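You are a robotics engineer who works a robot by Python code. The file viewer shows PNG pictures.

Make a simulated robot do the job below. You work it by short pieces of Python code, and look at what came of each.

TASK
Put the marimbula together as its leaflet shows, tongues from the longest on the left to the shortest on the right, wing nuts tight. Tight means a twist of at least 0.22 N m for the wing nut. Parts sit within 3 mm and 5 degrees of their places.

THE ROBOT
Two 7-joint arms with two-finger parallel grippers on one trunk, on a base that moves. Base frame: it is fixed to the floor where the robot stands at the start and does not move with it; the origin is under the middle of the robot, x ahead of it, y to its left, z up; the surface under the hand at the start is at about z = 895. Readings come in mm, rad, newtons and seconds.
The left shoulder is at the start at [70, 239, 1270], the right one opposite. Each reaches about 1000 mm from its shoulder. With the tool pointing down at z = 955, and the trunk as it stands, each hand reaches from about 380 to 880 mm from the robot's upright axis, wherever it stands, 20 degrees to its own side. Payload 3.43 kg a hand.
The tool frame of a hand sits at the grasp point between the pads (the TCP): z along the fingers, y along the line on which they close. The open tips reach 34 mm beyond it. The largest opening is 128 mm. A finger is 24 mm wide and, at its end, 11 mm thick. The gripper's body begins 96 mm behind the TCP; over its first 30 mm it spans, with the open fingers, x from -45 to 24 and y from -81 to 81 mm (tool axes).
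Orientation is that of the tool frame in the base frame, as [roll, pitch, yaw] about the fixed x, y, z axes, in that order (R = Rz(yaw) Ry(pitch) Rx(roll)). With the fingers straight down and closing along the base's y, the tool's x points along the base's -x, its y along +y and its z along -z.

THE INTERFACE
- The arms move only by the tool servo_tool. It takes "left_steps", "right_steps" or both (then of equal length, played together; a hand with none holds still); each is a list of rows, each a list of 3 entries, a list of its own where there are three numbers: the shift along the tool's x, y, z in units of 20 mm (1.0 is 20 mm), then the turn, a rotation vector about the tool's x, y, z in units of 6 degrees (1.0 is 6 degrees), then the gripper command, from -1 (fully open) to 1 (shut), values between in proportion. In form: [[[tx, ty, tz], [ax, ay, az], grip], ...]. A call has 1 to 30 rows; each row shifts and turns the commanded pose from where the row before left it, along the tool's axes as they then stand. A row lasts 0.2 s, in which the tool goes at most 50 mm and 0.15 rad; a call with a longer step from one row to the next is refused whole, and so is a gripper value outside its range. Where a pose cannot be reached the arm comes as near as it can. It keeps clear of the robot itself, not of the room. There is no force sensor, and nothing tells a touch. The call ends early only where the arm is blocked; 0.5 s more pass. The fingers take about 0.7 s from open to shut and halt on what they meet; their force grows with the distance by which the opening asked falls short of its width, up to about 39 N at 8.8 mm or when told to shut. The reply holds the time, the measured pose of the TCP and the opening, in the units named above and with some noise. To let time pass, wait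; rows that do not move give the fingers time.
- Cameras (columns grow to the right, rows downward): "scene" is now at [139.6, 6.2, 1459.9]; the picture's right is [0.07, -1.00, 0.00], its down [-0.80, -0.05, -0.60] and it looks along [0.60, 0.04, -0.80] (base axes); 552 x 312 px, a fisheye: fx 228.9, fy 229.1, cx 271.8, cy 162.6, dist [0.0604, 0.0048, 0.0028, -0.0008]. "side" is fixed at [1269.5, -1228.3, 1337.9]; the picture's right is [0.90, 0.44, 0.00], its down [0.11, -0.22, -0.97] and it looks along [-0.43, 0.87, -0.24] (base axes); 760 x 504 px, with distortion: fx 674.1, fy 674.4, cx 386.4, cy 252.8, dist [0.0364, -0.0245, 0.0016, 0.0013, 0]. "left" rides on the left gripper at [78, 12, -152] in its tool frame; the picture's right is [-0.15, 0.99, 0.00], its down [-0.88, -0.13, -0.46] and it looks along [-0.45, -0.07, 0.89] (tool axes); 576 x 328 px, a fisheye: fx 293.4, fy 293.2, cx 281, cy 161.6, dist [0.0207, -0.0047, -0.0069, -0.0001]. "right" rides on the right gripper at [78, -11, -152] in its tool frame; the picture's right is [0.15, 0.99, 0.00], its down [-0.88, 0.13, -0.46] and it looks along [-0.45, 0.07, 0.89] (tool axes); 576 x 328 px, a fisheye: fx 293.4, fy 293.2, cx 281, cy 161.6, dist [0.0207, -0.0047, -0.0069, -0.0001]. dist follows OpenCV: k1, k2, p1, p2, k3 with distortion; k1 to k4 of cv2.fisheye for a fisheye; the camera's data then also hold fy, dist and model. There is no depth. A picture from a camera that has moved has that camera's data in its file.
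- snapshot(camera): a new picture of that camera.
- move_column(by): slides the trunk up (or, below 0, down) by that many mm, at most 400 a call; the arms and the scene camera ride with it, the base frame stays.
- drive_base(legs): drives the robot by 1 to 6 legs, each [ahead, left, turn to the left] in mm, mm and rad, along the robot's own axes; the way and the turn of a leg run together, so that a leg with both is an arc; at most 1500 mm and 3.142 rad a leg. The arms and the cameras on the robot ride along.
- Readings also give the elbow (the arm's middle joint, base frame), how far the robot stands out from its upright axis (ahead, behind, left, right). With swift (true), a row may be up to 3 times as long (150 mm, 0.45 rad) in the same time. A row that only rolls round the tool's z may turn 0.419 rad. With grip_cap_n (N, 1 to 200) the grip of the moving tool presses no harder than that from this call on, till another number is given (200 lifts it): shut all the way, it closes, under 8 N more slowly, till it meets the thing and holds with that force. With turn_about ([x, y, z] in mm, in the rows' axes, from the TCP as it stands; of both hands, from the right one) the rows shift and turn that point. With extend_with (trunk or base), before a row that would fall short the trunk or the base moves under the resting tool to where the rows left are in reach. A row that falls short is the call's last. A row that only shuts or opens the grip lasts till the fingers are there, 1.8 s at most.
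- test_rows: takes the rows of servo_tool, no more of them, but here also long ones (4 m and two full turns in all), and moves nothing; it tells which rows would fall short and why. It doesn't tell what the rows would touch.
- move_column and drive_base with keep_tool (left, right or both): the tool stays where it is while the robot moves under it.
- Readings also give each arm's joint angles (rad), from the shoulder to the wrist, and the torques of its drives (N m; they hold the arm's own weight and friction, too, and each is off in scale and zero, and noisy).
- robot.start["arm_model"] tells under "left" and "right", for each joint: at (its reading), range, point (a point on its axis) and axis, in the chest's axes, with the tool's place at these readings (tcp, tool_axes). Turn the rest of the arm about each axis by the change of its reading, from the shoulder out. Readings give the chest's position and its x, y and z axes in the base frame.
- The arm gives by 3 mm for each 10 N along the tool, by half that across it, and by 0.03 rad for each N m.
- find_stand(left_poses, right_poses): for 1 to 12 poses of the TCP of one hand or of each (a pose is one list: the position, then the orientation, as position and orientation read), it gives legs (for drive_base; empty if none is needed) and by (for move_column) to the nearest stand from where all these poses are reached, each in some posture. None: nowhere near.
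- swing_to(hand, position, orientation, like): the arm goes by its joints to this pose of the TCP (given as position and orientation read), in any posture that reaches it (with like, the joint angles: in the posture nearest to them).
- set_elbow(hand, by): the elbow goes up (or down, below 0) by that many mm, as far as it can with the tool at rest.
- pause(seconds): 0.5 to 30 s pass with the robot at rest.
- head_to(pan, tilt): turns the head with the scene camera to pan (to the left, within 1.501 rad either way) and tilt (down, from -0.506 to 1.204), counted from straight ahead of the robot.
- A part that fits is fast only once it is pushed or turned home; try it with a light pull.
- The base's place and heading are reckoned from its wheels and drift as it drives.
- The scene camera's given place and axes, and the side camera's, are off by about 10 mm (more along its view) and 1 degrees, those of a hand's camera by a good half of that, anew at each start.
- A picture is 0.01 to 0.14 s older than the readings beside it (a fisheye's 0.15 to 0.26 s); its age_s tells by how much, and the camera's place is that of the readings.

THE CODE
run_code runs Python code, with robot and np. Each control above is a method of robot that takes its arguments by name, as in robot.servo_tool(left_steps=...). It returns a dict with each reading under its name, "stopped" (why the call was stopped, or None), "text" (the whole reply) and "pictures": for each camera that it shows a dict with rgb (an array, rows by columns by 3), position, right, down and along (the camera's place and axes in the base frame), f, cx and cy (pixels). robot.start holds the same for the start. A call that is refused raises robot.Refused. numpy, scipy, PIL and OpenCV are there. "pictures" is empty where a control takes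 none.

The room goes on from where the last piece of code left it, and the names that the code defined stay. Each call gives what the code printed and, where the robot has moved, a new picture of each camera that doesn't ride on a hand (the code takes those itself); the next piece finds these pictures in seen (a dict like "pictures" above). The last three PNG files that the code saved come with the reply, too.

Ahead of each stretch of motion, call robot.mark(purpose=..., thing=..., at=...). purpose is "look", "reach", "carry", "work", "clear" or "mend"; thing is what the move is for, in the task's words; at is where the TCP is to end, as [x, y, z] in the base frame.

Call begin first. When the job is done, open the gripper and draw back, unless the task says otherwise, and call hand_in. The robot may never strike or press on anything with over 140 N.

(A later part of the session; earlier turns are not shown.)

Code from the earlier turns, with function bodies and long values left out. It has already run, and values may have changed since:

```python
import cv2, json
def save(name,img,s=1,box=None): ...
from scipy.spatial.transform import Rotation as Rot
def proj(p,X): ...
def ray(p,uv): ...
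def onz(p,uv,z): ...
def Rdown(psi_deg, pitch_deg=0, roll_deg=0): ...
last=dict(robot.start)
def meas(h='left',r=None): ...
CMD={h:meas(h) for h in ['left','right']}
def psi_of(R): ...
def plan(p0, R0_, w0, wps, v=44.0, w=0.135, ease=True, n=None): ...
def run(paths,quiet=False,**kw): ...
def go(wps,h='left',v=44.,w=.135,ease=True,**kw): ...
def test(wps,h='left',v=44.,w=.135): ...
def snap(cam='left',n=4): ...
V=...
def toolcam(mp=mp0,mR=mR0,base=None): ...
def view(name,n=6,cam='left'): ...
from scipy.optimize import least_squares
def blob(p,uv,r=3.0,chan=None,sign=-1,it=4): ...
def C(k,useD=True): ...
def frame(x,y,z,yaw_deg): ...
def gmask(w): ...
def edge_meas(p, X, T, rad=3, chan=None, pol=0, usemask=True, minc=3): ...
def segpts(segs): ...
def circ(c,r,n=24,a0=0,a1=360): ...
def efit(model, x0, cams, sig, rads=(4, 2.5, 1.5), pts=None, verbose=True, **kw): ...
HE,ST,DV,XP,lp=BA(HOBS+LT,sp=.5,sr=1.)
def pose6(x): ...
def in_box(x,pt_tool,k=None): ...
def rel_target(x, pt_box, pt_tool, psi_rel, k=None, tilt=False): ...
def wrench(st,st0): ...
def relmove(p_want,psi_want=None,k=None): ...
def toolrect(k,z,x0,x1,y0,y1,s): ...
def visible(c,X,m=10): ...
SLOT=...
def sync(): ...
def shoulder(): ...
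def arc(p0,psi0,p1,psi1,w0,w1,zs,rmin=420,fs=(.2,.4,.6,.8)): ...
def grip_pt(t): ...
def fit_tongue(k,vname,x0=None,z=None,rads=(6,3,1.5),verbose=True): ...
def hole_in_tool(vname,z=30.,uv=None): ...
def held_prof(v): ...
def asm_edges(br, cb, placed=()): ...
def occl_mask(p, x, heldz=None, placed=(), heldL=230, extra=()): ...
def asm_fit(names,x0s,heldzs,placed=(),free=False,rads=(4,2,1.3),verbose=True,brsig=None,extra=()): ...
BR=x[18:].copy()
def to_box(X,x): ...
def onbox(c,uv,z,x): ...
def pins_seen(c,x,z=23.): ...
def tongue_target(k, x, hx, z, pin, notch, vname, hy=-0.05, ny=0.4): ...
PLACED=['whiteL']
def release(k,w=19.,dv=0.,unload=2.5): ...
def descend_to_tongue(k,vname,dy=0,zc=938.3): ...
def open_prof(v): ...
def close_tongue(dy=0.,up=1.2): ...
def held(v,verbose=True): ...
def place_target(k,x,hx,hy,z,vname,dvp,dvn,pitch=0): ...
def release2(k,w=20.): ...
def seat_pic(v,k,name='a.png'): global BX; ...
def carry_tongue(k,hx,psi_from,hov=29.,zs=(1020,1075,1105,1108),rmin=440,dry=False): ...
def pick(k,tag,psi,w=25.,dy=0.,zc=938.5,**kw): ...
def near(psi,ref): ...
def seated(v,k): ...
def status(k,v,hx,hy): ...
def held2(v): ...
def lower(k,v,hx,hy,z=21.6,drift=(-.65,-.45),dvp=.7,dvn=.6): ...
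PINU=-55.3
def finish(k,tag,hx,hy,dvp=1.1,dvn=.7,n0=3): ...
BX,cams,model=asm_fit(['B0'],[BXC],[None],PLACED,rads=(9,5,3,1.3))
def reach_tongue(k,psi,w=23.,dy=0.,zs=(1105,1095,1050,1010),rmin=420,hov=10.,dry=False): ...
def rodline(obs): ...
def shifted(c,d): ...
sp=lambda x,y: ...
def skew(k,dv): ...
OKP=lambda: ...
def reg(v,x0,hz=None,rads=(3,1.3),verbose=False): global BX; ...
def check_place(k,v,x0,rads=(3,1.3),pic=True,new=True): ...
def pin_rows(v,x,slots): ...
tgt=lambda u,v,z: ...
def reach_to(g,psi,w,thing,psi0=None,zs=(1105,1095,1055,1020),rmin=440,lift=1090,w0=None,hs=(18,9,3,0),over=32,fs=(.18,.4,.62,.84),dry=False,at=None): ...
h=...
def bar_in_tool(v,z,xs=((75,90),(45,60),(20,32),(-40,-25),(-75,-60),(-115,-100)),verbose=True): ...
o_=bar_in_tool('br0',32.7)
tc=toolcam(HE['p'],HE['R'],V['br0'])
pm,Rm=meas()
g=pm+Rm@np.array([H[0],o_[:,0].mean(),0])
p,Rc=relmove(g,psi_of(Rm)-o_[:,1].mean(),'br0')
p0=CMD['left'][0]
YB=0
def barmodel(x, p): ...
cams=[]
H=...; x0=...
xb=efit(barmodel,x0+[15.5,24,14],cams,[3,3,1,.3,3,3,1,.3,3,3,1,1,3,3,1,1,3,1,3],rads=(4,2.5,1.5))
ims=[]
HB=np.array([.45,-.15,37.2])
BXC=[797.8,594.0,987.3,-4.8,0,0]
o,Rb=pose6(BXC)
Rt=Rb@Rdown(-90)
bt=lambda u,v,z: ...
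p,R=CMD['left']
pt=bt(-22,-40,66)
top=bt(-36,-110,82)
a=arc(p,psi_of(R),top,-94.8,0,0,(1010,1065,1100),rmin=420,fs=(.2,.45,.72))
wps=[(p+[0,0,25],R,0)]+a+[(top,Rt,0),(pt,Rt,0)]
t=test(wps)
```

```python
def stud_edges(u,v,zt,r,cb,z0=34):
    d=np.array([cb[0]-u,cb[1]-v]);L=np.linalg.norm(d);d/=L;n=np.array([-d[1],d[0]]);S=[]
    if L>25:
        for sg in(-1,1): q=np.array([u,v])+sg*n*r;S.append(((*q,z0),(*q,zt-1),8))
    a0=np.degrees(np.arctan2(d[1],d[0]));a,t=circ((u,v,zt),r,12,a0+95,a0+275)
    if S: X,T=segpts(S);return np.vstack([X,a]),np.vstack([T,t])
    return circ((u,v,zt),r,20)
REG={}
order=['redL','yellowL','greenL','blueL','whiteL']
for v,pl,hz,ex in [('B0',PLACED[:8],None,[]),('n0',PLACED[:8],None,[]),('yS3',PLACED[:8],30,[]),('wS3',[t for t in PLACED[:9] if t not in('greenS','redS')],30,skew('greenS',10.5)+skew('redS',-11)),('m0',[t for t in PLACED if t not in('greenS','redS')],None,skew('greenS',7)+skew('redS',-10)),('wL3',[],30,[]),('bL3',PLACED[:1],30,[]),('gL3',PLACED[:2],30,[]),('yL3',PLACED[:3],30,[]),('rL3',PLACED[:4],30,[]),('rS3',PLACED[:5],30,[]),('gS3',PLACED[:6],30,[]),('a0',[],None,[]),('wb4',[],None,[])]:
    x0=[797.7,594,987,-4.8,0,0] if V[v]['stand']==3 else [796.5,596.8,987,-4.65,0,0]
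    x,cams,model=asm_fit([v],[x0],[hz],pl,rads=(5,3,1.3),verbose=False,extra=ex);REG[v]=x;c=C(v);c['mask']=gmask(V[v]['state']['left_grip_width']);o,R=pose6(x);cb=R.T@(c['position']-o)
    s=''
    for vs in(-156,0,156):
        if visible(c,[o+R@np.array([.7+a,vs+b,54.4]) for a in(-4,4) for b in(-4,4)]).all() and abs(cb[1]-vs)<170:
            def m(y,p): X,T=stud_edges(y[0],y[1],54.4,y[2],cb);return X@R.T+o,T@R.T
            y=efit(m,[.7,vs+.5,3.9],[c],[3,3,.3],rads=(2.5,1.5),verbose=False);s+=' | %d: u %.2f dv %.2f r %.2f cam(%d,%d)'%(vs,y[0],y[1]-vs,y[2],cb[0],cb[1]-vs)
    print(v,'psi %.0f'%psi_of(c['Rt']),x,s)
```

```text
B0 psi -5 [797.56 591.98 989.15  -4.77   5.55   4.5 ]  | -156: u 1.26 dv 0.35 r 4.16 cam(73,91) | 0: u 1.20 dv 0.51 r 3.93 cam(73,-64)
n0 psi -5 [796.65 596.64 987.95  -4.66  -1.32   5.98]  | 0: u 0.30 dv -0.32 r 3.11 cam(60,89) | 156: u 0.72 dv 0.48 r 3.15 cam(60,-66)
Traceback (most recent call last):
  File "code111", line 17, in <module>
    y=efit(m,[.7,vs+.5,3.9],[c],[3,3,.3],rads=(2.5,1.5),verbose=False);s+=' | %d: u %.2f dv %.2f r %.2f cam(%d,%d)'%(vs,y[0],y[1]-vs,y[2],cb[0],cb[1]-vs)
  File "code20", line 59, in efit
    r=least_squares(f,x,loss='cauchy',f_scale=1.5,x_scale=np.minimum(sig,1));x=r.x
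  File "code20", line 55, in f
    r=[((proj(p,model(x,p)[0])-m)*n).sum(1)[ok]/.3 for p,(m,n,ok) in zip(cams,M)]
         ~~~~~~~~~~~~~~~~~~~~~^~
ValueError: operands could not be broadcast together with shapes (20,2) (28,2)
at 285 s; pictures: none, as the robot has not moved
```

```python
def stud_edges(u,v,zt,r,d,z0=34):
    L=np.linalg.norm(d);d=np.array(d)/L;n=np.array([-d[1],d[0]]);S=[]
    if L>25:
        for sg in(-1,1): q=np.array([u,v])+sg*n*r;S.append(((*q,z0),(*q,zt-1),8))
    a0=np.degrees(np.arctan2(d[1],d[0]));a,t=circ((u,v,zt),r,12,a0+95,a0+275)
    if S: X,T=segpts(S);return np.vstack([X,a]),np.vstack([T,t])
    return circ((u,v,zt),r,20)
crops=[]
for v,pl,hz,ex in [('B0',PLACED[:8],None,[]),('n0',PLACED[:8],None,[]),('yS3',PLACED[:8],30,[]),('wS3',[t for t in PLACED[:9] if t not in('greenS','redS')],30,skew('greenS',10.5)+skew('redS',-11)),('m0',[t for t in PLACED if t not in('greenS','redS')],None,skew('greenS',7)+skew('redS',-10)),('wL3',[],30,[]),('bL3',PLACED[:1],30,[]),('gL3',PLACED[:2],30,[]),('yL3',PLACED[:3],30,[]),('rL3',PLACED[:4],30,[]),('rS3',PLACED[:5],30,[]),('gS3',PLACED[:6],30,[]),('a0',[],None,[]),('wb4',[],None,[])]:
    x0=[797.7,594,987,-4.8,0,0] if V[v]['stand']==3 else [796.5,596.8,987,-4.65,0,0]
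    x,cams,model=asm_fit([v],[x0],[hz],pl,rads=(5,3,1.3),verbose=False,extra=ex);REG[v]=x;c=C(v);c['mask']=gmask(V[v]['state']['left_grip_width']);o,R=pose6(x);cb=R.T@(c['position']-o)
    s=''
    for vs in(-156,0,156):
        if visible(c,[o+R@np.array([.7+a,vs+b,54.4]) for a in(-4,4) for b in(-4,4)]).all() and abs(cb[1]-vs)<130:
            def m(y,p): X,T=stud_edges(y[0],y[1],54.4,y[2],cb[:2]-[.7,vs]);return X@R.T+o,T@R.T
            y=efit(m,[.7,vs+.5,3.9],[c],[3,3,.03],rads=(2,1.3),verbose=False);s+=' | %d: u %.2f dv %.2f cam(%d,%d)'%(vs,y[0],y[1]-vs,cb[0],cb[1]-vs)
            q=np.round(proj(c,o+R@np.array([.7,vs,47]))[0]).astype(int);im=cv2.resize(cv2.getRectSubPix(c['rgb'],(41,41),(float(q[0]),float(q[1]))),None,fx=7,fy=7,interpolation=cv2.INTER_CUBIC)
            for w in (proj(c,m(y,c)[0])-q+20)*7+3: cv2.circle(im,tuple(np.round(w).astype(int)),1,(255,0,0),-1)
            cv2.putText(im,v+' %d'%vs,(3,14),0,.5,(255,255,0),1);crops.append(im)
    print(v,'psi %.0f'%psi_of(c['Rt']),x,s)
while len(crops)%5: crops.append(crops[0]*0)
save('a.png',np.vstack([np.hstack(crops[i:i+5]) for i in range(0,len(crops),5)]))
```

```text
B0 psi -5 [797.56 591.98 989.15  -4.77   5.55   4.5 ]  | -156: u 1.24 dv 0.33 cam(73,91) | 0: u 1.28 dv 0.38 cam(73,-64)
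n0 psi -5 [796.65 596.64 987.95  -4.66  -1.32   5.98]  | 0: u 1.29 dv 0.05 cam(60,89) | 156: u 0.75 dv 0.47 cam(60,-66)
yS3 psi -5 [797.19 593.91 986.84  -4.76   2.7    2.99]  | 0: u 1.29 dv 0.22 cam(56,30) | 156: u 1.23 dv -0.69 cam(56,-125)
wS3 psi -5 [797.98 594.65 987.76  -4.82   0.89   3.86]  | 0: u 1.44 dv 0.04 cam(61,115) | 156: u 1.61 dv -0.10 cam(61,-40)
m0 psi -5 [797.94 593.84 986.97  -4.95   2.68   7.4 ] 
wL3 psi -4 [795.41 594.2  988.68  -4.58   4.29   3.46]  | -156: u 1.23 dv 0.55 cam(55,117) | 0: u 1.56 dv 0.37 cam(55,-38)
bL3 psi -5 [797.03 595.14 987.23  -4.69   4.22   4.39]  | -156: u 1.40 dv 0.21 cam(54,88) | 0: u 1.14 dv 0.77 cam(54,-67)
gL3 psi -5 [796.03 596.37 986.8   -4.67   2.89   4.41]  | -156: u 1.20 dv 0.36 cam(61,59) | 0: u 0.89 dv -0.28 cam(61,-96)
yL3 psi -5 [796.07 596.78 987.22  -4.74   1.47  -0.15]  | -156: u 1.36 dv 0.18 cam(63,32) | 0: u 1.06 dv -0.72 cam(63,-123)
rL3 psi -4 [796.11 595.65 987.86  -4.63   2.24  -2.52] 
rS3 psi -5 [795.33 597.49 986.23  -4.76   1.93   9.41] 
gS3 psi -5 [795.52 596.23 987.48  -4.72  -0.48   3.35]  | 0: u 1.21 dv 0.14 cam(60,59) | 156: u 1.28 dv -0.24 cam(60,-96)
a0 psi 85 [798.32 595.7  987.85  -4.75   2.58  -4.4 ]  | 0: u 1.95 dv 0.95 cam(74,84)
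wb4 psi 85 [794.98 595.23 989.07  -4.66   2.26  -1.58]  | 0: u 1.88 dv 0.81 cam(79,81)
at 285 s; pictures: a.png
```

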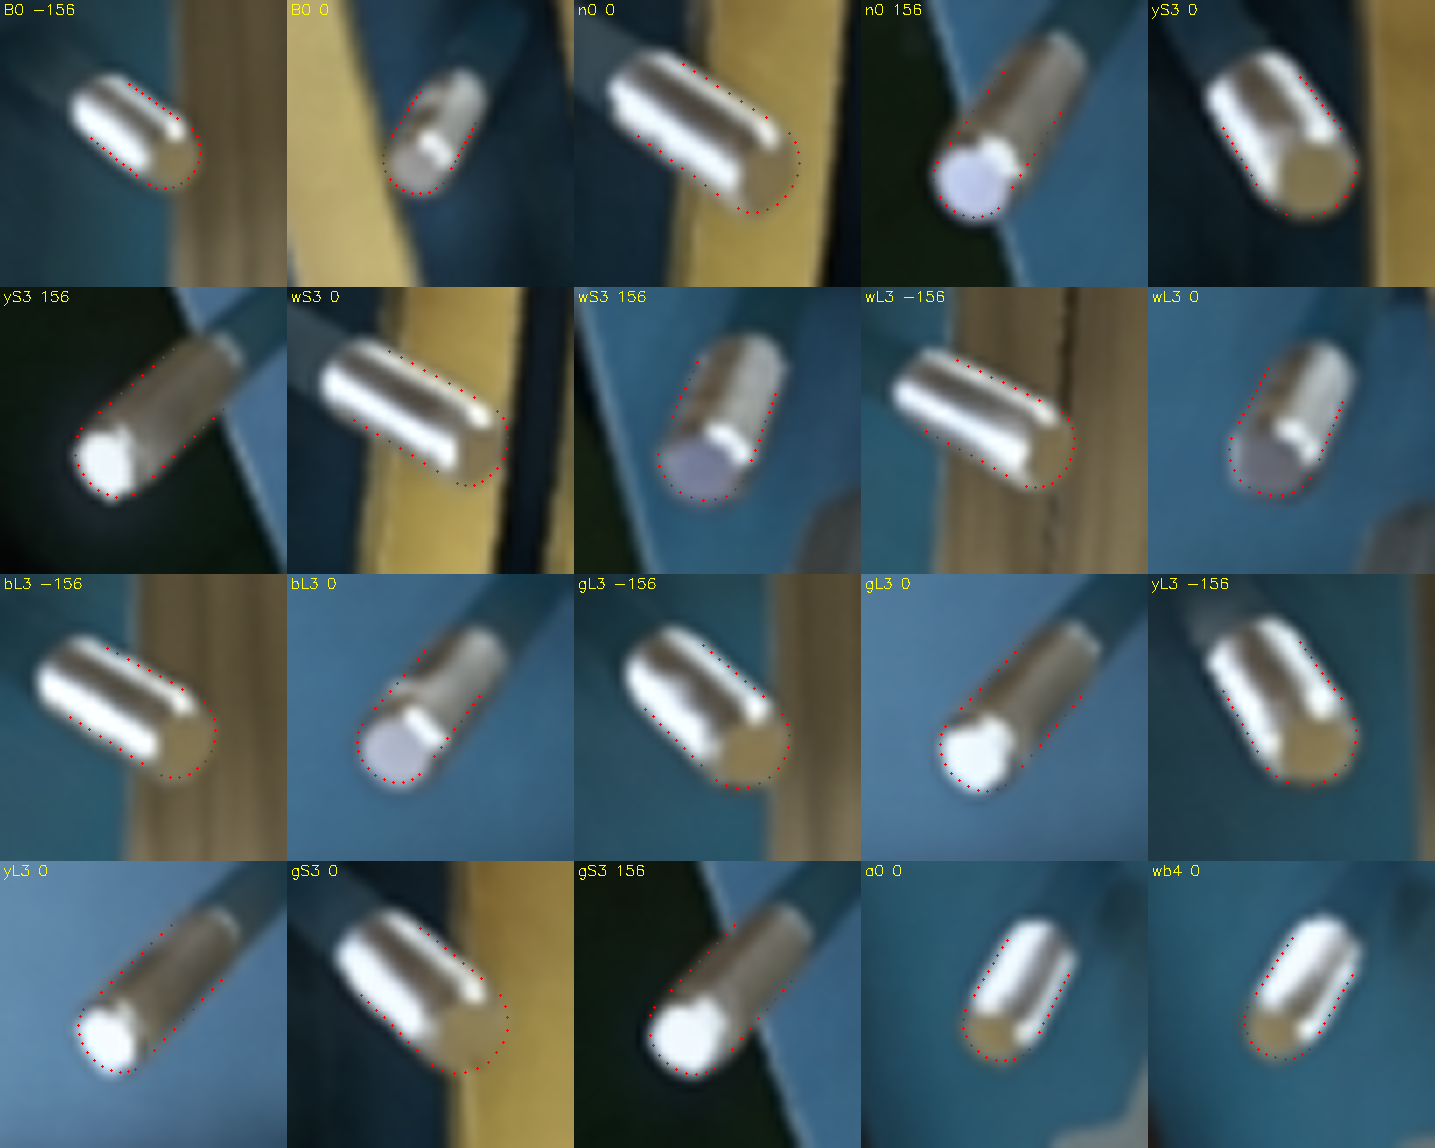

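```python
def bar_mask(c):
    tc=toolcam(HE['p'],HE['R']);q=np.zeros(c['rgb'].shape[:2],np.uint8)
    for a in range(-170,170,10): cv2.fillConvexPoly(q,cv2.convexHull(np.round(np.clip(proj(tc,[(xx,yy,zz) for xx in(a,a+10) for yy in(-12,12) for zz in(21,37.5)]),-500,1500)).astype(np.int32)),255)
    return cv2.dilate(q,np.ones((5,5),np.uint8))
def asm_edges2(br,cb):
    X,T,lab=asm_edges(br,cb);F=frame(br[0],br[1],br[3],br[2]);w=br[9]/2
    return X,T,lab
def regx(v,x0,mask=None,rads=(4,2,1.3),extra=(),verbose=True,sig=[3,3,2,.4,3,3],pic=None):
    global BX
    c=C(v);o,R=pose6(x0);c['cb']=R.T@(c['position']-o);c['mask']=occl_mask(c,x0,None,PLACED,extra=extra)
    if mask is not None: c['mask']=c['mask']|mask(c)
    def model(x,p):
        o,R=pose6(x);X,T,_=asm_edges(BR,p['cb']);return X@R.T+o,T@R.T
    BX=efit(model,[*x0[:4],0,0],[c],sig,rads=rads,verbose=verbose)
    if pic:
        X,T=model(BX,c);m,n,ok=edge_meas(c,X,T,rad=1.3);im=cv2.resize(c['rgb'],None,fx=3,fy=3,interpolation=cv2.INTER_CUBIC)
        for q,o_ in zip(proj(c,X),ok):
            if o_: cv2.circle(im,tuple(np.round(q*3+1).astype(int)),2,(255,0,255),-1)
        o,R=pose6(BX)
        for vs in(-156,0,156):
            for q in proj(c,circ((1.,vs+.4,54),4,12)[0]@R.T+o): cv2.circle(im,tuple(np.round(q*3+1).astype(int)),1,(0,255,0),-1)
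        for s in SLOT.values():
            for q in proj(c,circ((PINU,s+.9,20),2.9,12)[0]@R.T+o): cv2.circle(im,tuple(np.round(q*3+1).astype(int)),1,(0,255,255),-1)
        save(pic,im)
    return c
c=regx('br2',BXC,bar_mask,pic='a.png')
print(in_box(BX,[HB+[156,0,0],HB,HB-[156,0,0]],'br2'))
```

```text
fit [798.41 594.68 987.14  -4.88   7.01  -3.14] 
 sd [0.08 0.18 0.19 0.05 1.71 1.31] med [(137, 0.12)]
[[ -21.51 -198.77   64.95]
 [ -21.34  -42.77   64.33]
 [ -21.16  113.22   63.7 ]]
at 285 s; pictures: a.png
```

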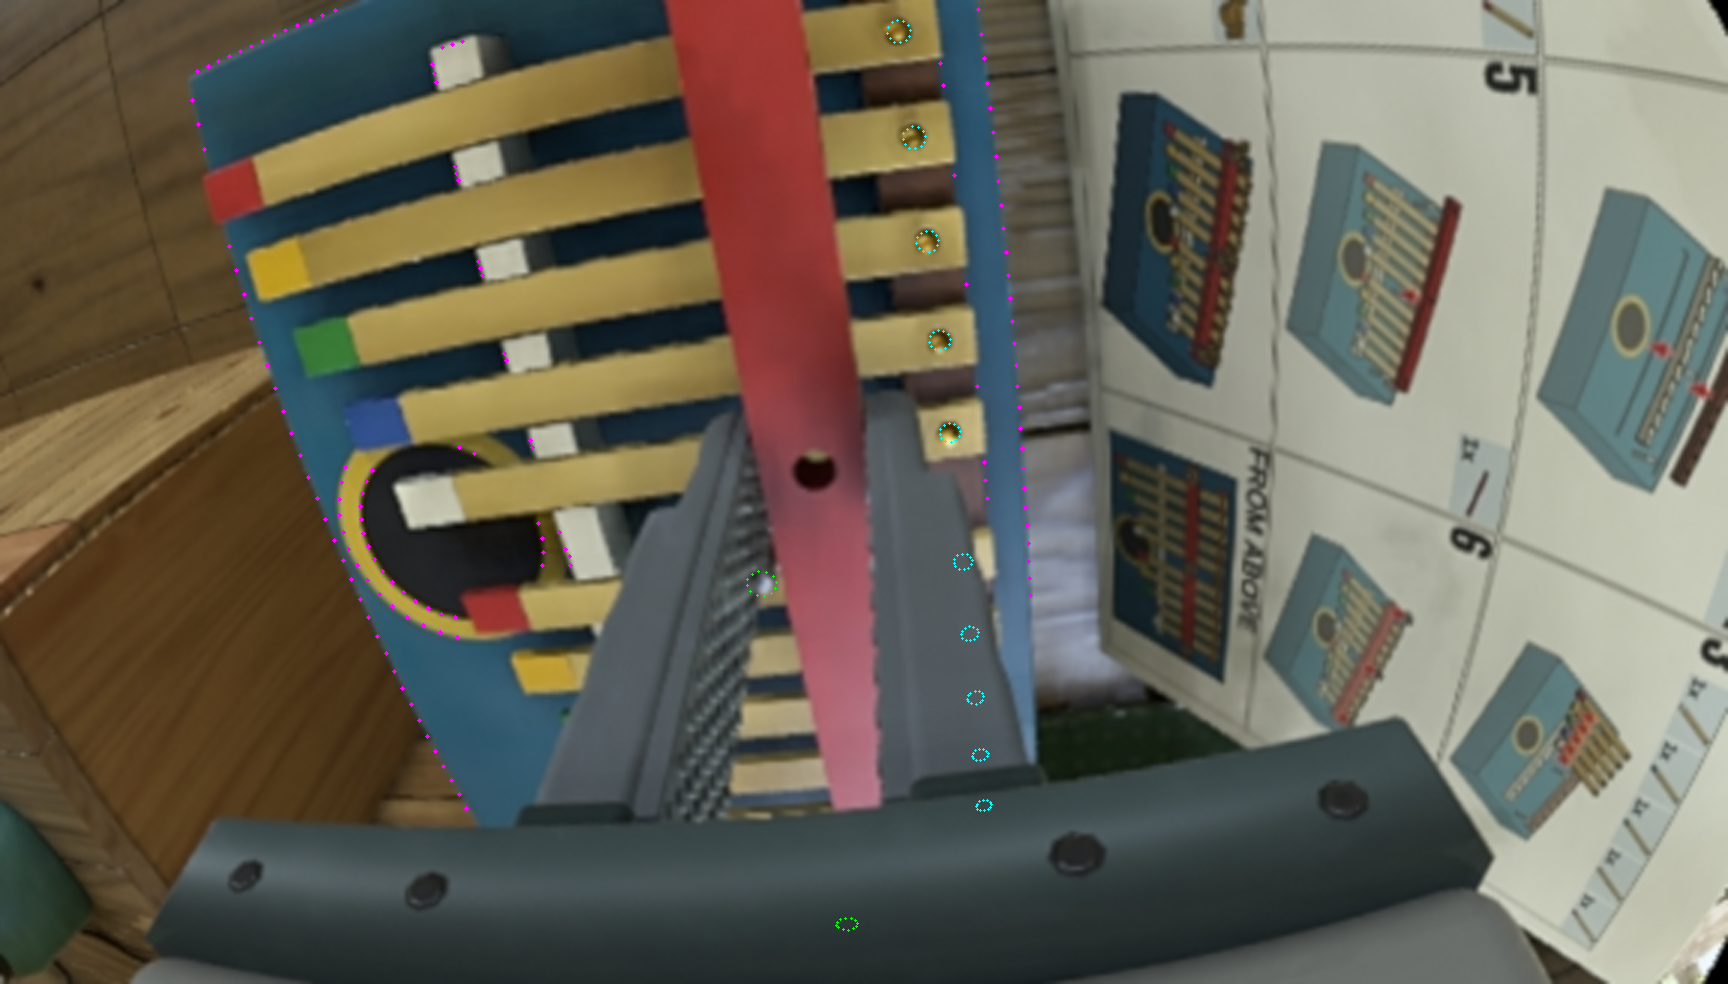

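```python
def zoom(c,X,pts=(),half=20,s=14,gain=1.):
    q=np.round(proj(c,X)[0]).astype(int);im=cv2.resize(cv2.getRectSubPix(c['rgb'],(2*half+1,2*half+1),(float(q[0]),float(q[1]))),None,fx=s,fy=s,interpolation=cv2.INTER_CUBIC)
    im=np.clip(im*float(gain),0,255).astype(np.uint8)
    for P_,col in pts:
        for w in (proj(c,P_)-q+half)*s+(s-1)/2: cv2.circle(im,tuple(np.round(w).astype(int)),2,col,-1)
    return im
SU,SV=.95,.45
o,Rb=pose6(BX);z1=zoom(c,o+Rb@np.array([1,0,54]),[(circ((SU,SV,54),3.9,16)[0]@Rb.T+o,(0,255,0))])
def bar_target(v,z,du=0,dv=0):
    # commanded pose that puts the middle hole (bottom) at the stud, bar along v
    p,R=rel_target(BX,[SU+du,SV+dv,z],HB,-90,v);return p,R
p,R=bar_target('br2',58.0);p0,R0_=CMD['left'];print(p-p0,psi_of(R)-psi_of(R0_))
pre=p+[0,0,4]
path=plan(p0,R0_,0,[(pre,R,0)],v=20)+[(p+[0,0,1.5],R,0),(p,R,0)]
run({'left':path});view('br3');c=regx('br3',BX,bar_mask,rads=(3,1.3),pic='a.png');print(in_box(BX,[HB+[156,0,0],HB,HB-[156,0,0]],'br3')-[[SU,SV-156,0],[SU,SV,0],[SU,SV+156,0]])
o,Rb=pose6(BX);z2=zoom(c,o+Rb@np.array([1,0,70]),[(circ((SU,SV,54),3.9,16)[0]@Rb.T+o,(0,255,0))],gain=1.5);save('b.png',np.hstack([z1,z2]));print(wrench(last,V['br2']['state']))
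```

```text
[25.9  41.22 -5.95] 0.06397264186236384
left t 286.4 pos [ 797.8  596.5 1082.7] psi -94.94 err [-0.68 -0.78 -1.63] rot [ 0.04 -0.09 -0.19] grip 23.6 q [ 1.48  1.99 -1.78  1.39 -1.48  1.29 -1.68] elb [473.1, 556.5, 1409.6] tq [-2.09, 3.2, 6.85, -1.48, 0.18, -0.1, 0.45]
fit [797.17 594.6  986.24  -4.87   2.18  -3.24] 
 sd [0.06 0.11 0.15 0.03 1.15 1.23] med [(142, 0.11)]
[[-0.28  1.21 59.44]
 [-0.09  1.21 59.25]
 [ 0.11  1.21 59.07]]
[ 2.14  0.65 -5.62 -0.3   0.51 -0.04]
at 286 s; pictures: scene, side, a.png, b.png
```

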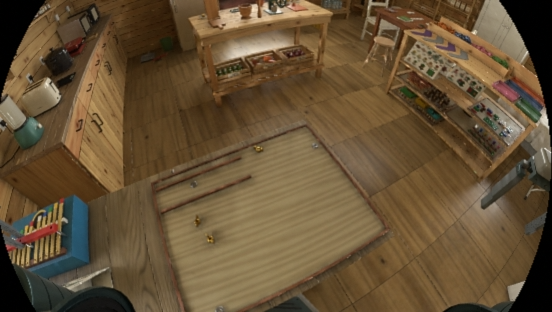

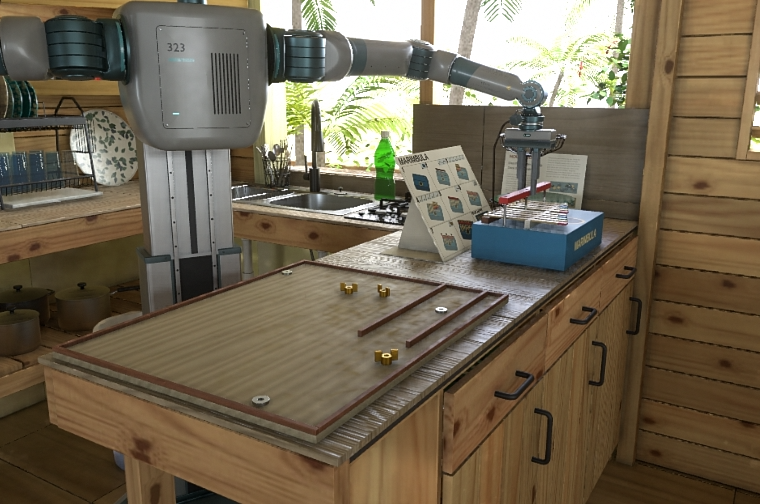

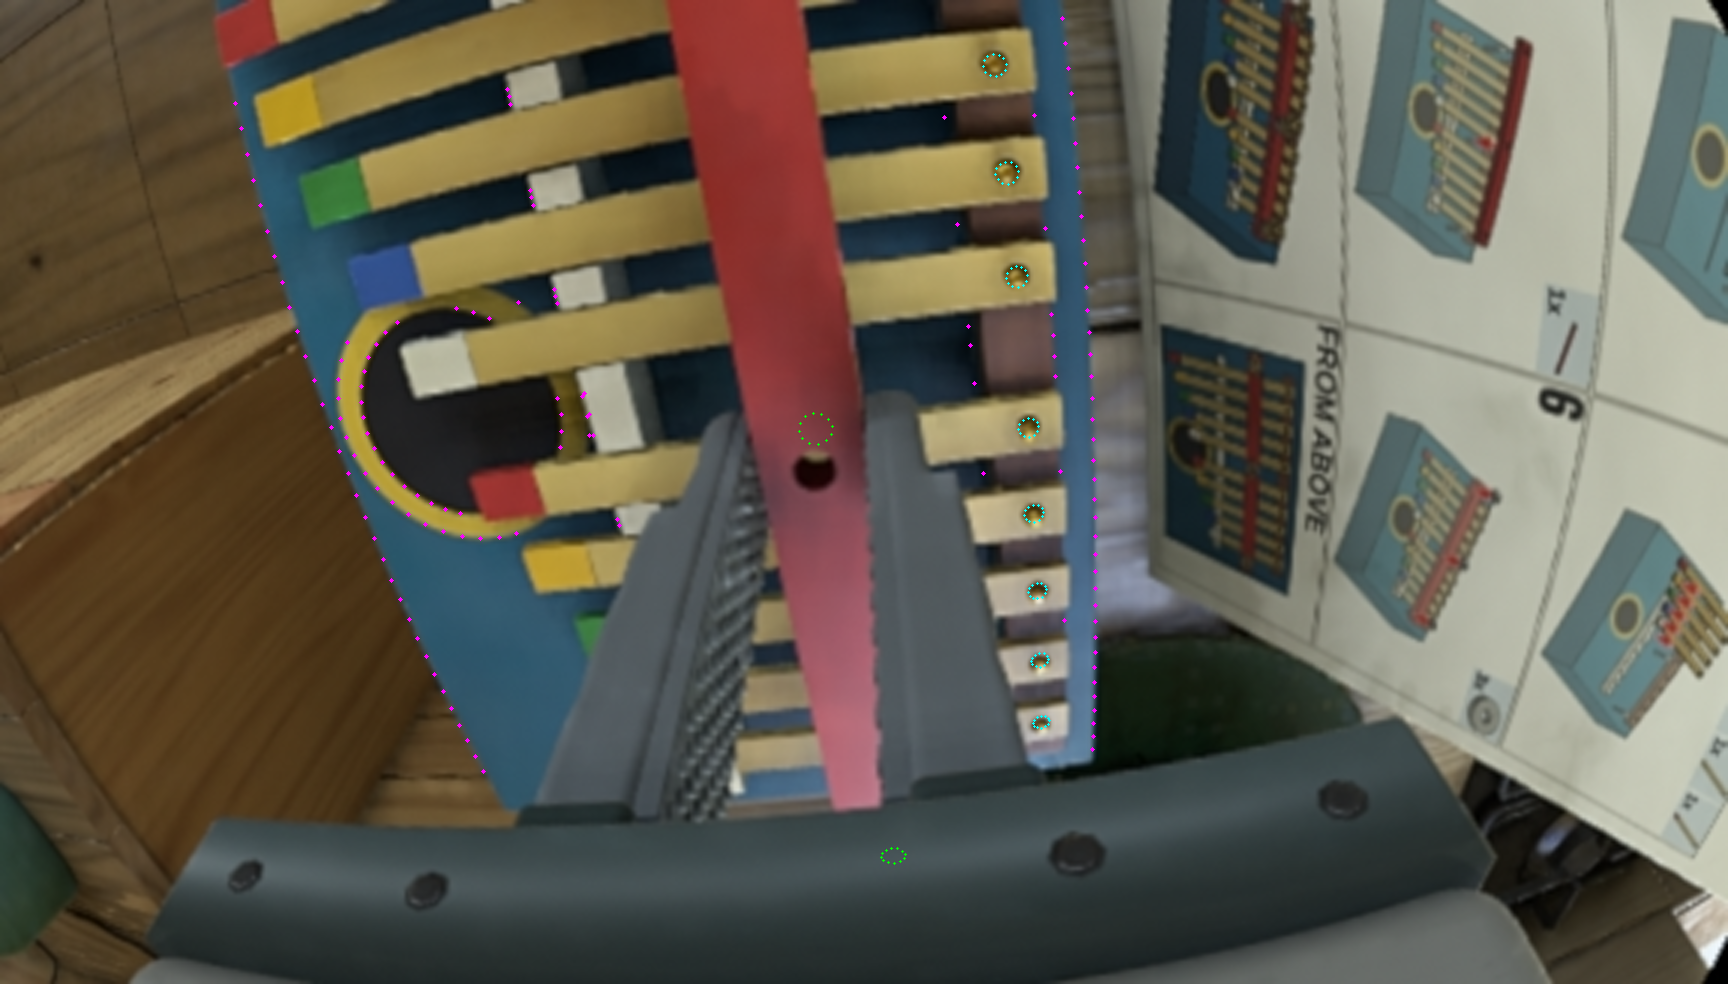

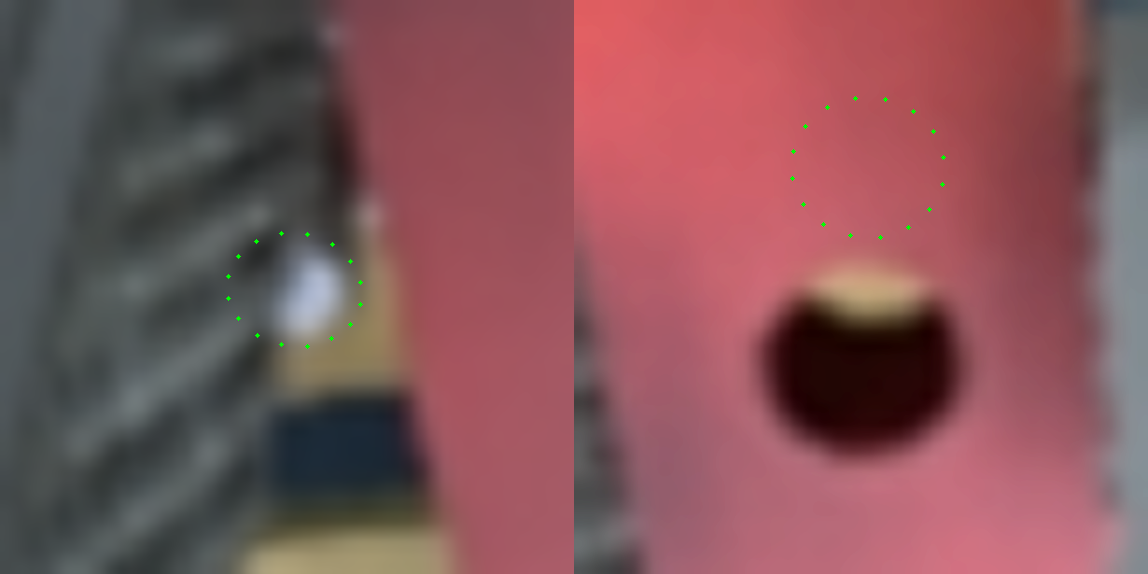

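```python
SU,SV=.65,.65
def bar_status(v,pic=True):
    view(v);c=regx(v,BX,bar_mask,rads=(3,1.3),verbose=False);r=in_box(BX,[HB+[156,0,0],HB,HB-[156,0,0]],v)-[[SU,SV-156,0],[SU,SV,0],[SU,SV+156,0]];print(BX,'\n',r,'\n F',wrench(last,V['br3']['state']))
    o,Rb=pose6(BX)
    if pic: save('b.png',zoom(c,c['tcp']+c['Rt']@[0,0,25],[(circ((SU,SV,54),3.9,16)[0]@Rb.T+o,(0,255,0))],gain=1.5))
    return r
p,R=bar_target('br3',55.3);p0,R0_=CMD['left'];print(p-p0,psi_of(R)-psi_of(R0_))
run({'left':[(np.r_[p[:2],p0[2]+(p[2]-p0[2])*a],R,0) for a in(.3,.7,1)]});r=bar_status('br4')
```

```text
[-0.29 -0.98 -3.95] 0.07095810976363737
left t 287.4 pos [ 798.1  596.4 1079. ] psi -94.94 err [-0.09  0.1  -1.38] rot [ 0.04 -0.09 -0.26] grip 23.6 q [ 1.48  2.   -1.79  1.39 -1.48  1.28 -1.68] elb [472.3, 555.4, 1409.9] tq [-1.81, 3.03, 6.61, -1.57, 0.1, -0.13, 0.31]
[798.7  595.   986.12  -4.83   2.25  -2.51] 
 [[-1.33  0.4  55.88]
 [-1.02  0.4  55.68]
 [-0.72  0.4  55.49]] 
 F [ 0.42  0.6  -0.78 -0.1   0.06 -0.14]
at 287 s; pictures: scene, side, b.png
```

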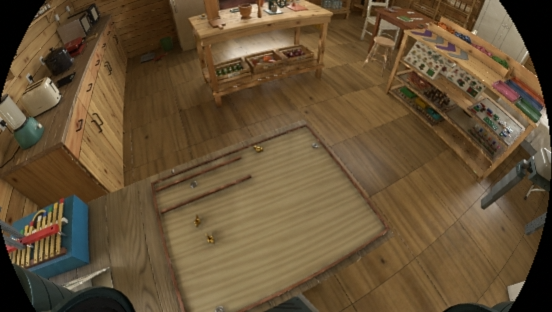

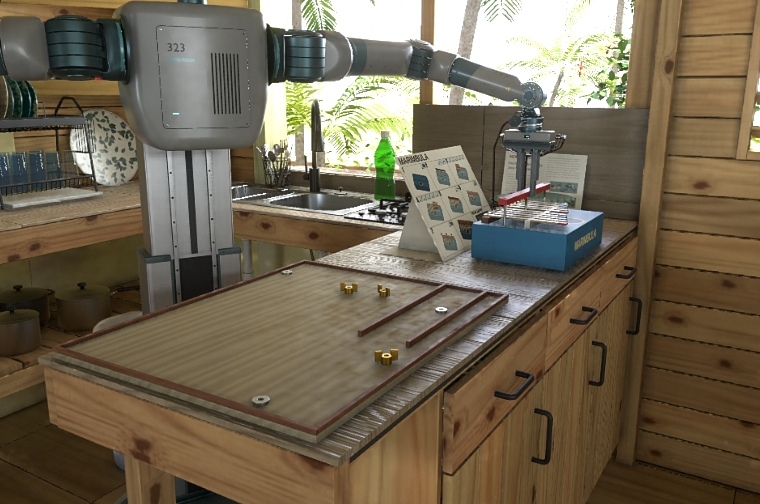

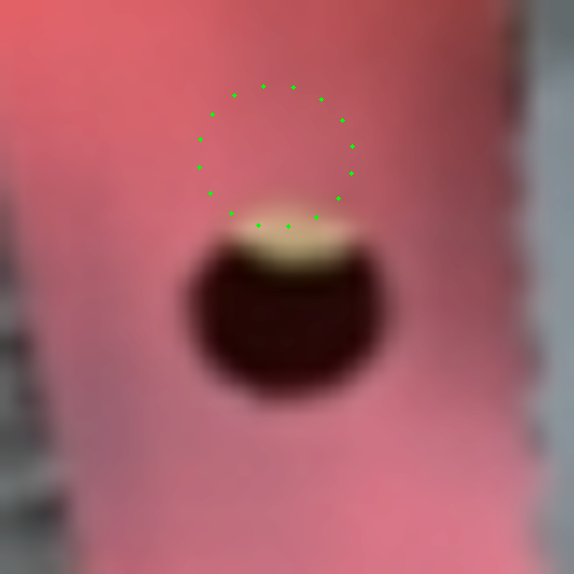

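```python
p,R=bar_target('br4',49,du=.1);p0,R0_=CMD['left'];print(p-p0,psi_of(R)-psi_of(R0_))
run({'left':[(np.r_[p[:2],p0[2]+(p[2]-p0[2])*a],R,0) for a in(.05,.25,.6,1)]});r=bar_status('br5')
```

```text
[ 1.1  -0.48 -6.68] 0.11270632867388031
left t 288.6 pos [ 798.5  597.3 1074. ] psi -94.25 err [-0.79  1.48  0.31] rot [ 0.67 -0.19  0.31] grip 23.6 q [ 1.48  1.99 -1.8   1.4  -1.49  1.26 -1.66] elb [477.7, 556.3, 1411.0] tq [-2.23, 3.22, 7.58, -1.46, 0.4, 0.01, 0.31]
[798.11 596.06 986.15  -4.72   2.94  -4.95] 
 [[ 1.41  0.77 49.22]
 [ 0.13  0.76 50.64]
 [-1.14  0.75 52.06]] 
 F [-0.44  0.03  2.39 -0.27  0.01 -0.14]
at 289 s; pictures: scene, side, b.png
```

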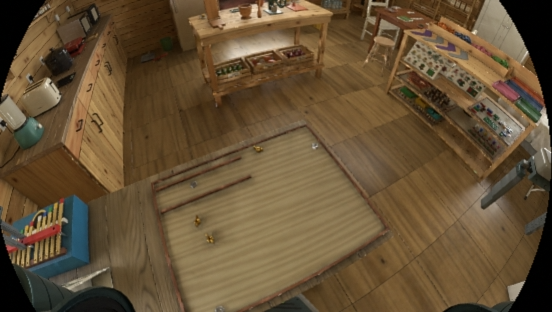

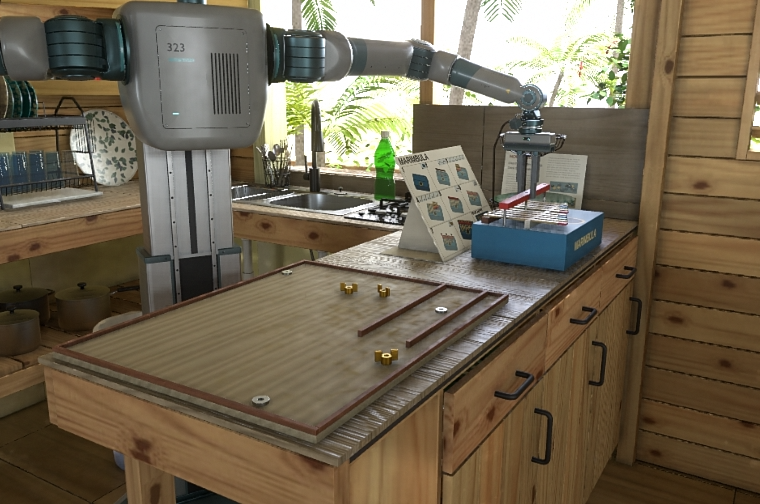

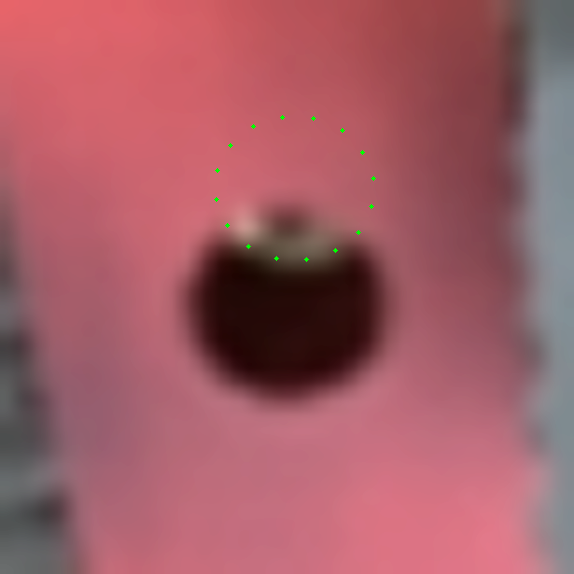

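```python
for v in ['br2','br4','br5']: bar_in_tool(v,22);print(V[v]['state']['left_joint torques'],V[v]['state']['left_joint angles'])
sd=snap('side',16);save('a.png',cv2.resize(sd['rgb'][170:240,480:570],None,fx=14,fy=14,interpolation=cv2.INTER_CUBIC))
print(np.abs(V['br5']['rgb'].astype(float)-V['br4']['rgb'])[140:170,255:290].mean())
tc=toolcam(HE['p'],HE['R'],V['br5']);save('b.png',np.vstack([toolrect(v,22,-110,95,-20,20,7) for v in['br4','br5']]))
```

```text
[[-12.3   -0.01  40.     0.1 ]
 [ 12.33   0.04  18.     0.13]]
[-3.35, 4.93, 8.71, -1.39, 0.05, -0.15, 0.49] [1.454, 2.061, -1.747, 1.607, -1.527, 1.288, -1.525]
[[-12.36  -0.04  40.     0.1 ]
 [ 12.42   0.01  18.     0.09]]
[-1.81, 3.03, 6.61, -1.57, 0.1, -0.13, 0.31] [1.482, 1.995, -1.789, 1.393, -1.48, 1.279, -1.679]
[[-12.38   0.03  40.     0.1 ]
 [ 12.37   0.04  18.     0.11]]
[-2.23, 3.22, 7.58, -1.46, 0.4, 0.01, 0.31] [1.478, 1.988, -1.805, 1.395, -1.487, 1.26, -1.66]
2.2187301587301587
at 289 s; pictures: a.png, b.png
```

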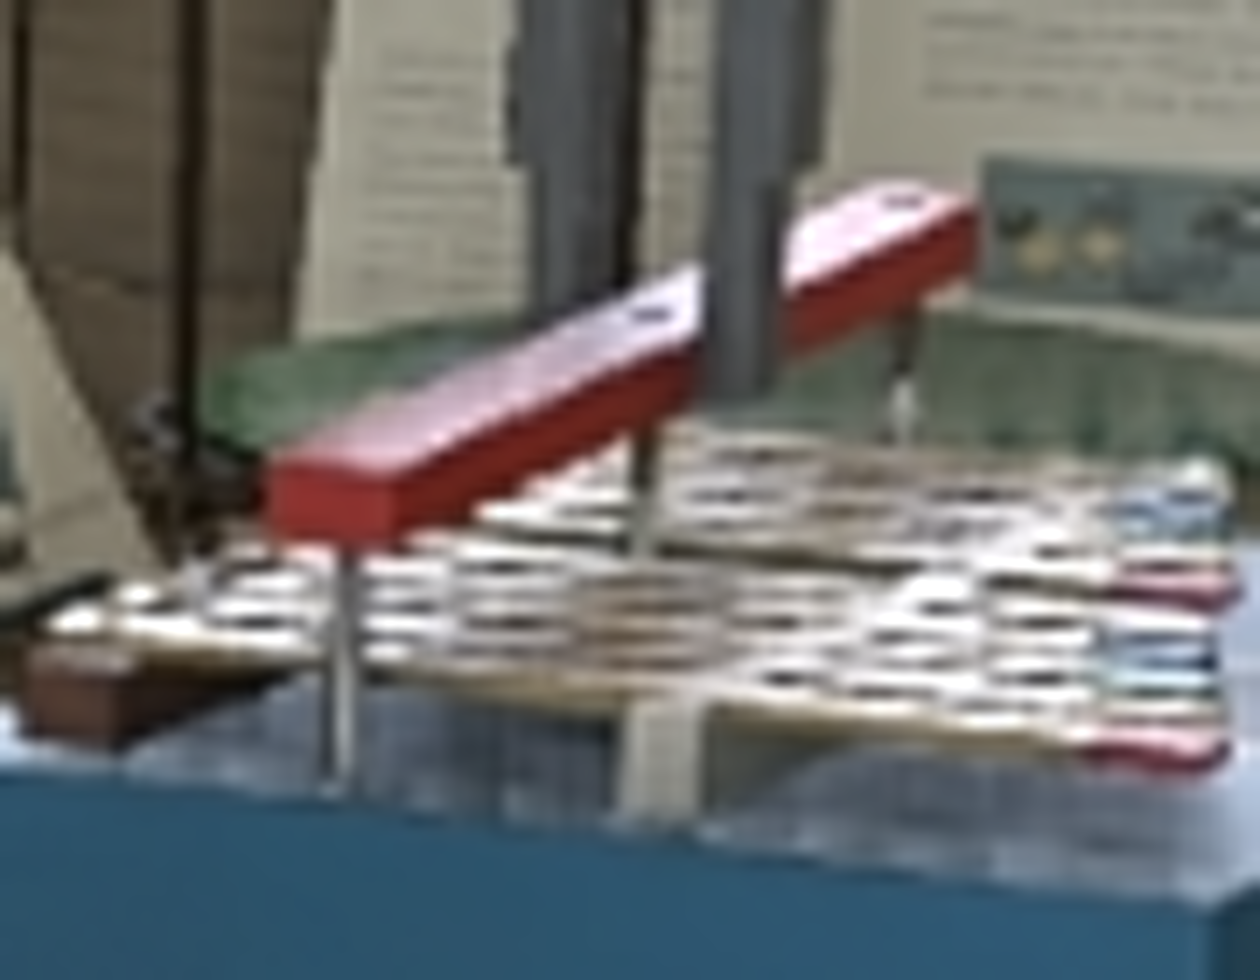

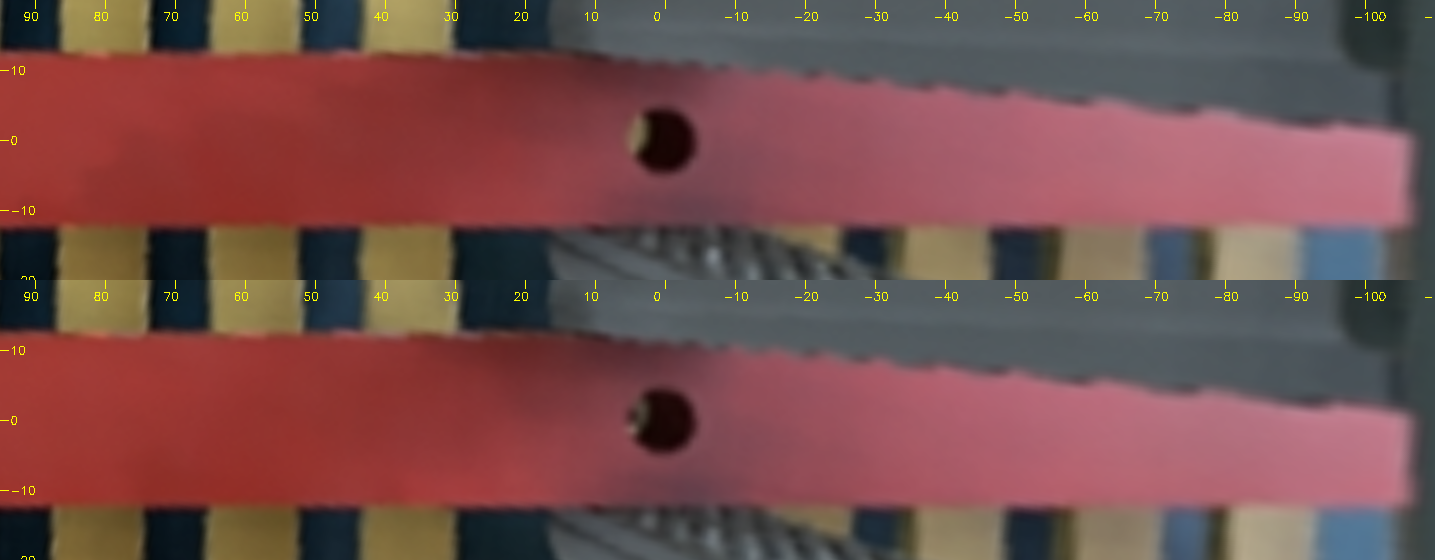

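```python
p0,R0_=CMD['left'];o,Rb=pose6(BX);R=Rot.from_euler('z',-.2,degrees=True).as_matrix()@R0_;p=p0+Rb@np.array([0,-.6,0])-[0,0,6]
run({'left':[(np.r_[p[:2],p0[2]+(p[2]-p0[2])*a],R,0) for a in(.2,.6,1)]});r=bar_status('br6');print(last['left_joint torques'])
```

```text
left t 289.6 pos [ 797.8  595.9 1068.1] psi -94.25 err [-1.44  0.68  0.41] rot [ 0.67 -0.19  0.51] grip 23.6 q [ 1.48  1.98 -1.82  1.39 -1.48  1.24 -1.66] elb [477.2, 553.1, 1405.3] tq [-2.14, 2.22, 6.65, -1.59, 0.28, -0.15, 0.37]
[797.45 595.09 986.17  -4.78   2.7   -6.2 ] 
 [[ 1.59  0.32 43.26]
 [ 0.15  0.31 44.72]
 [-1.28  0.29 46.18]] 
 F [ 1.22  0.5  -1.19 -0.23  0.23 -0.07]
[-2.14, 2.22, 6.65, -1.59, 0.28, -0.15, 0.37]
at 290 s; pictures: scene, side, b.png
```

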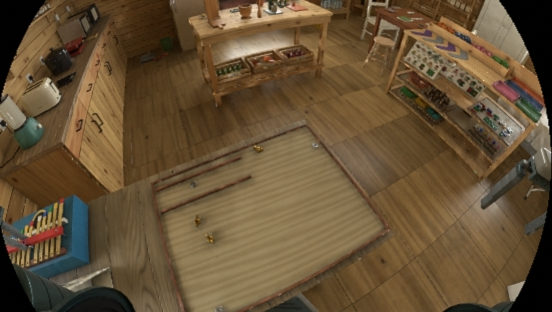

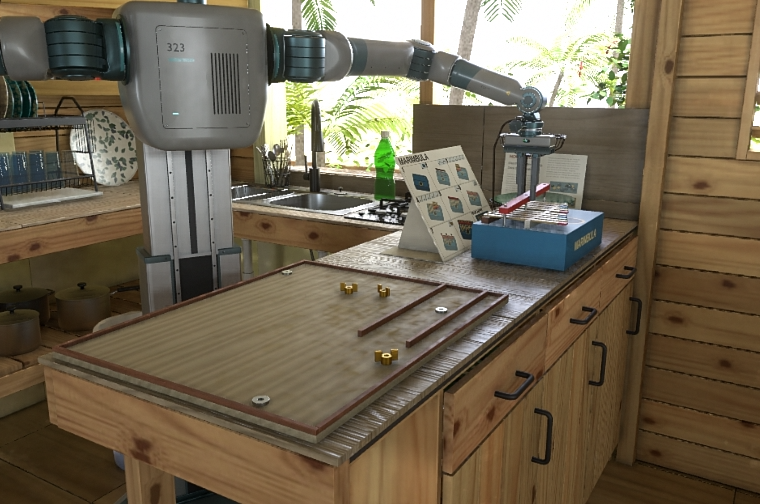

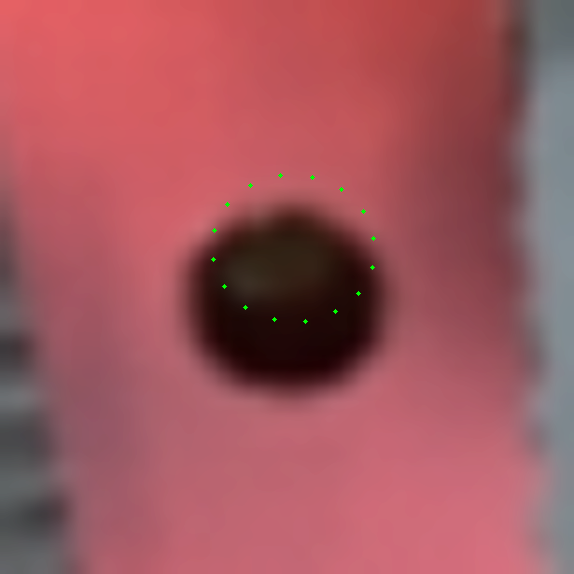

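```python
p0,R0_=CMD['left'];p=p0-[0,0,24.2]+Rb@np.array([0,-.2,0])
run({'left':[(p0+(p-p0)*a,R0_,0) for a in(.15,.4,.65,.85,.95,1)]});r=bar_status('br7',pic=False);print(last['left_joint torques']);save('a.png',V['br7']['rgb'],2)
sd=snap('side',16);save('b.png',cv2.resize(sd['rgb'][180:240,470:580],None,fx=12,fy=12,interpolation=cv2.INTER_CUBIC))
```

```text
left t 291.0 pos [ 799.2  596.1 1045. ] psi -94.48 err [-0.03  1.08  1.51] rot [-0.29  0.12  0.29] grip 23.6 q [ 1.49  1.96 -1.9   1.35 -1.44  1.19 -1.69] elb [487.2, 553.5, 1402.1] tq [-2.42, 2.54, 5.87, -2.05, -0.03, 0.0, 0.42]
[798.3  595.21 986.77  -4.78   6.61  -4.26] 
 [[ 1.18 -0.18 22.83]
 [ 0.36 -0.19 21.02]
 [-0.46 -0.2  19.21]] 
 F [ 1.16  1.63 -2.78 -0.17  0.37 -0.03]
[-2.42, 2.54, 5.87, -2.05, -0.03, 0.0, 0.42]
at 291 s; pictures: scene, side, a.png, b.png
```

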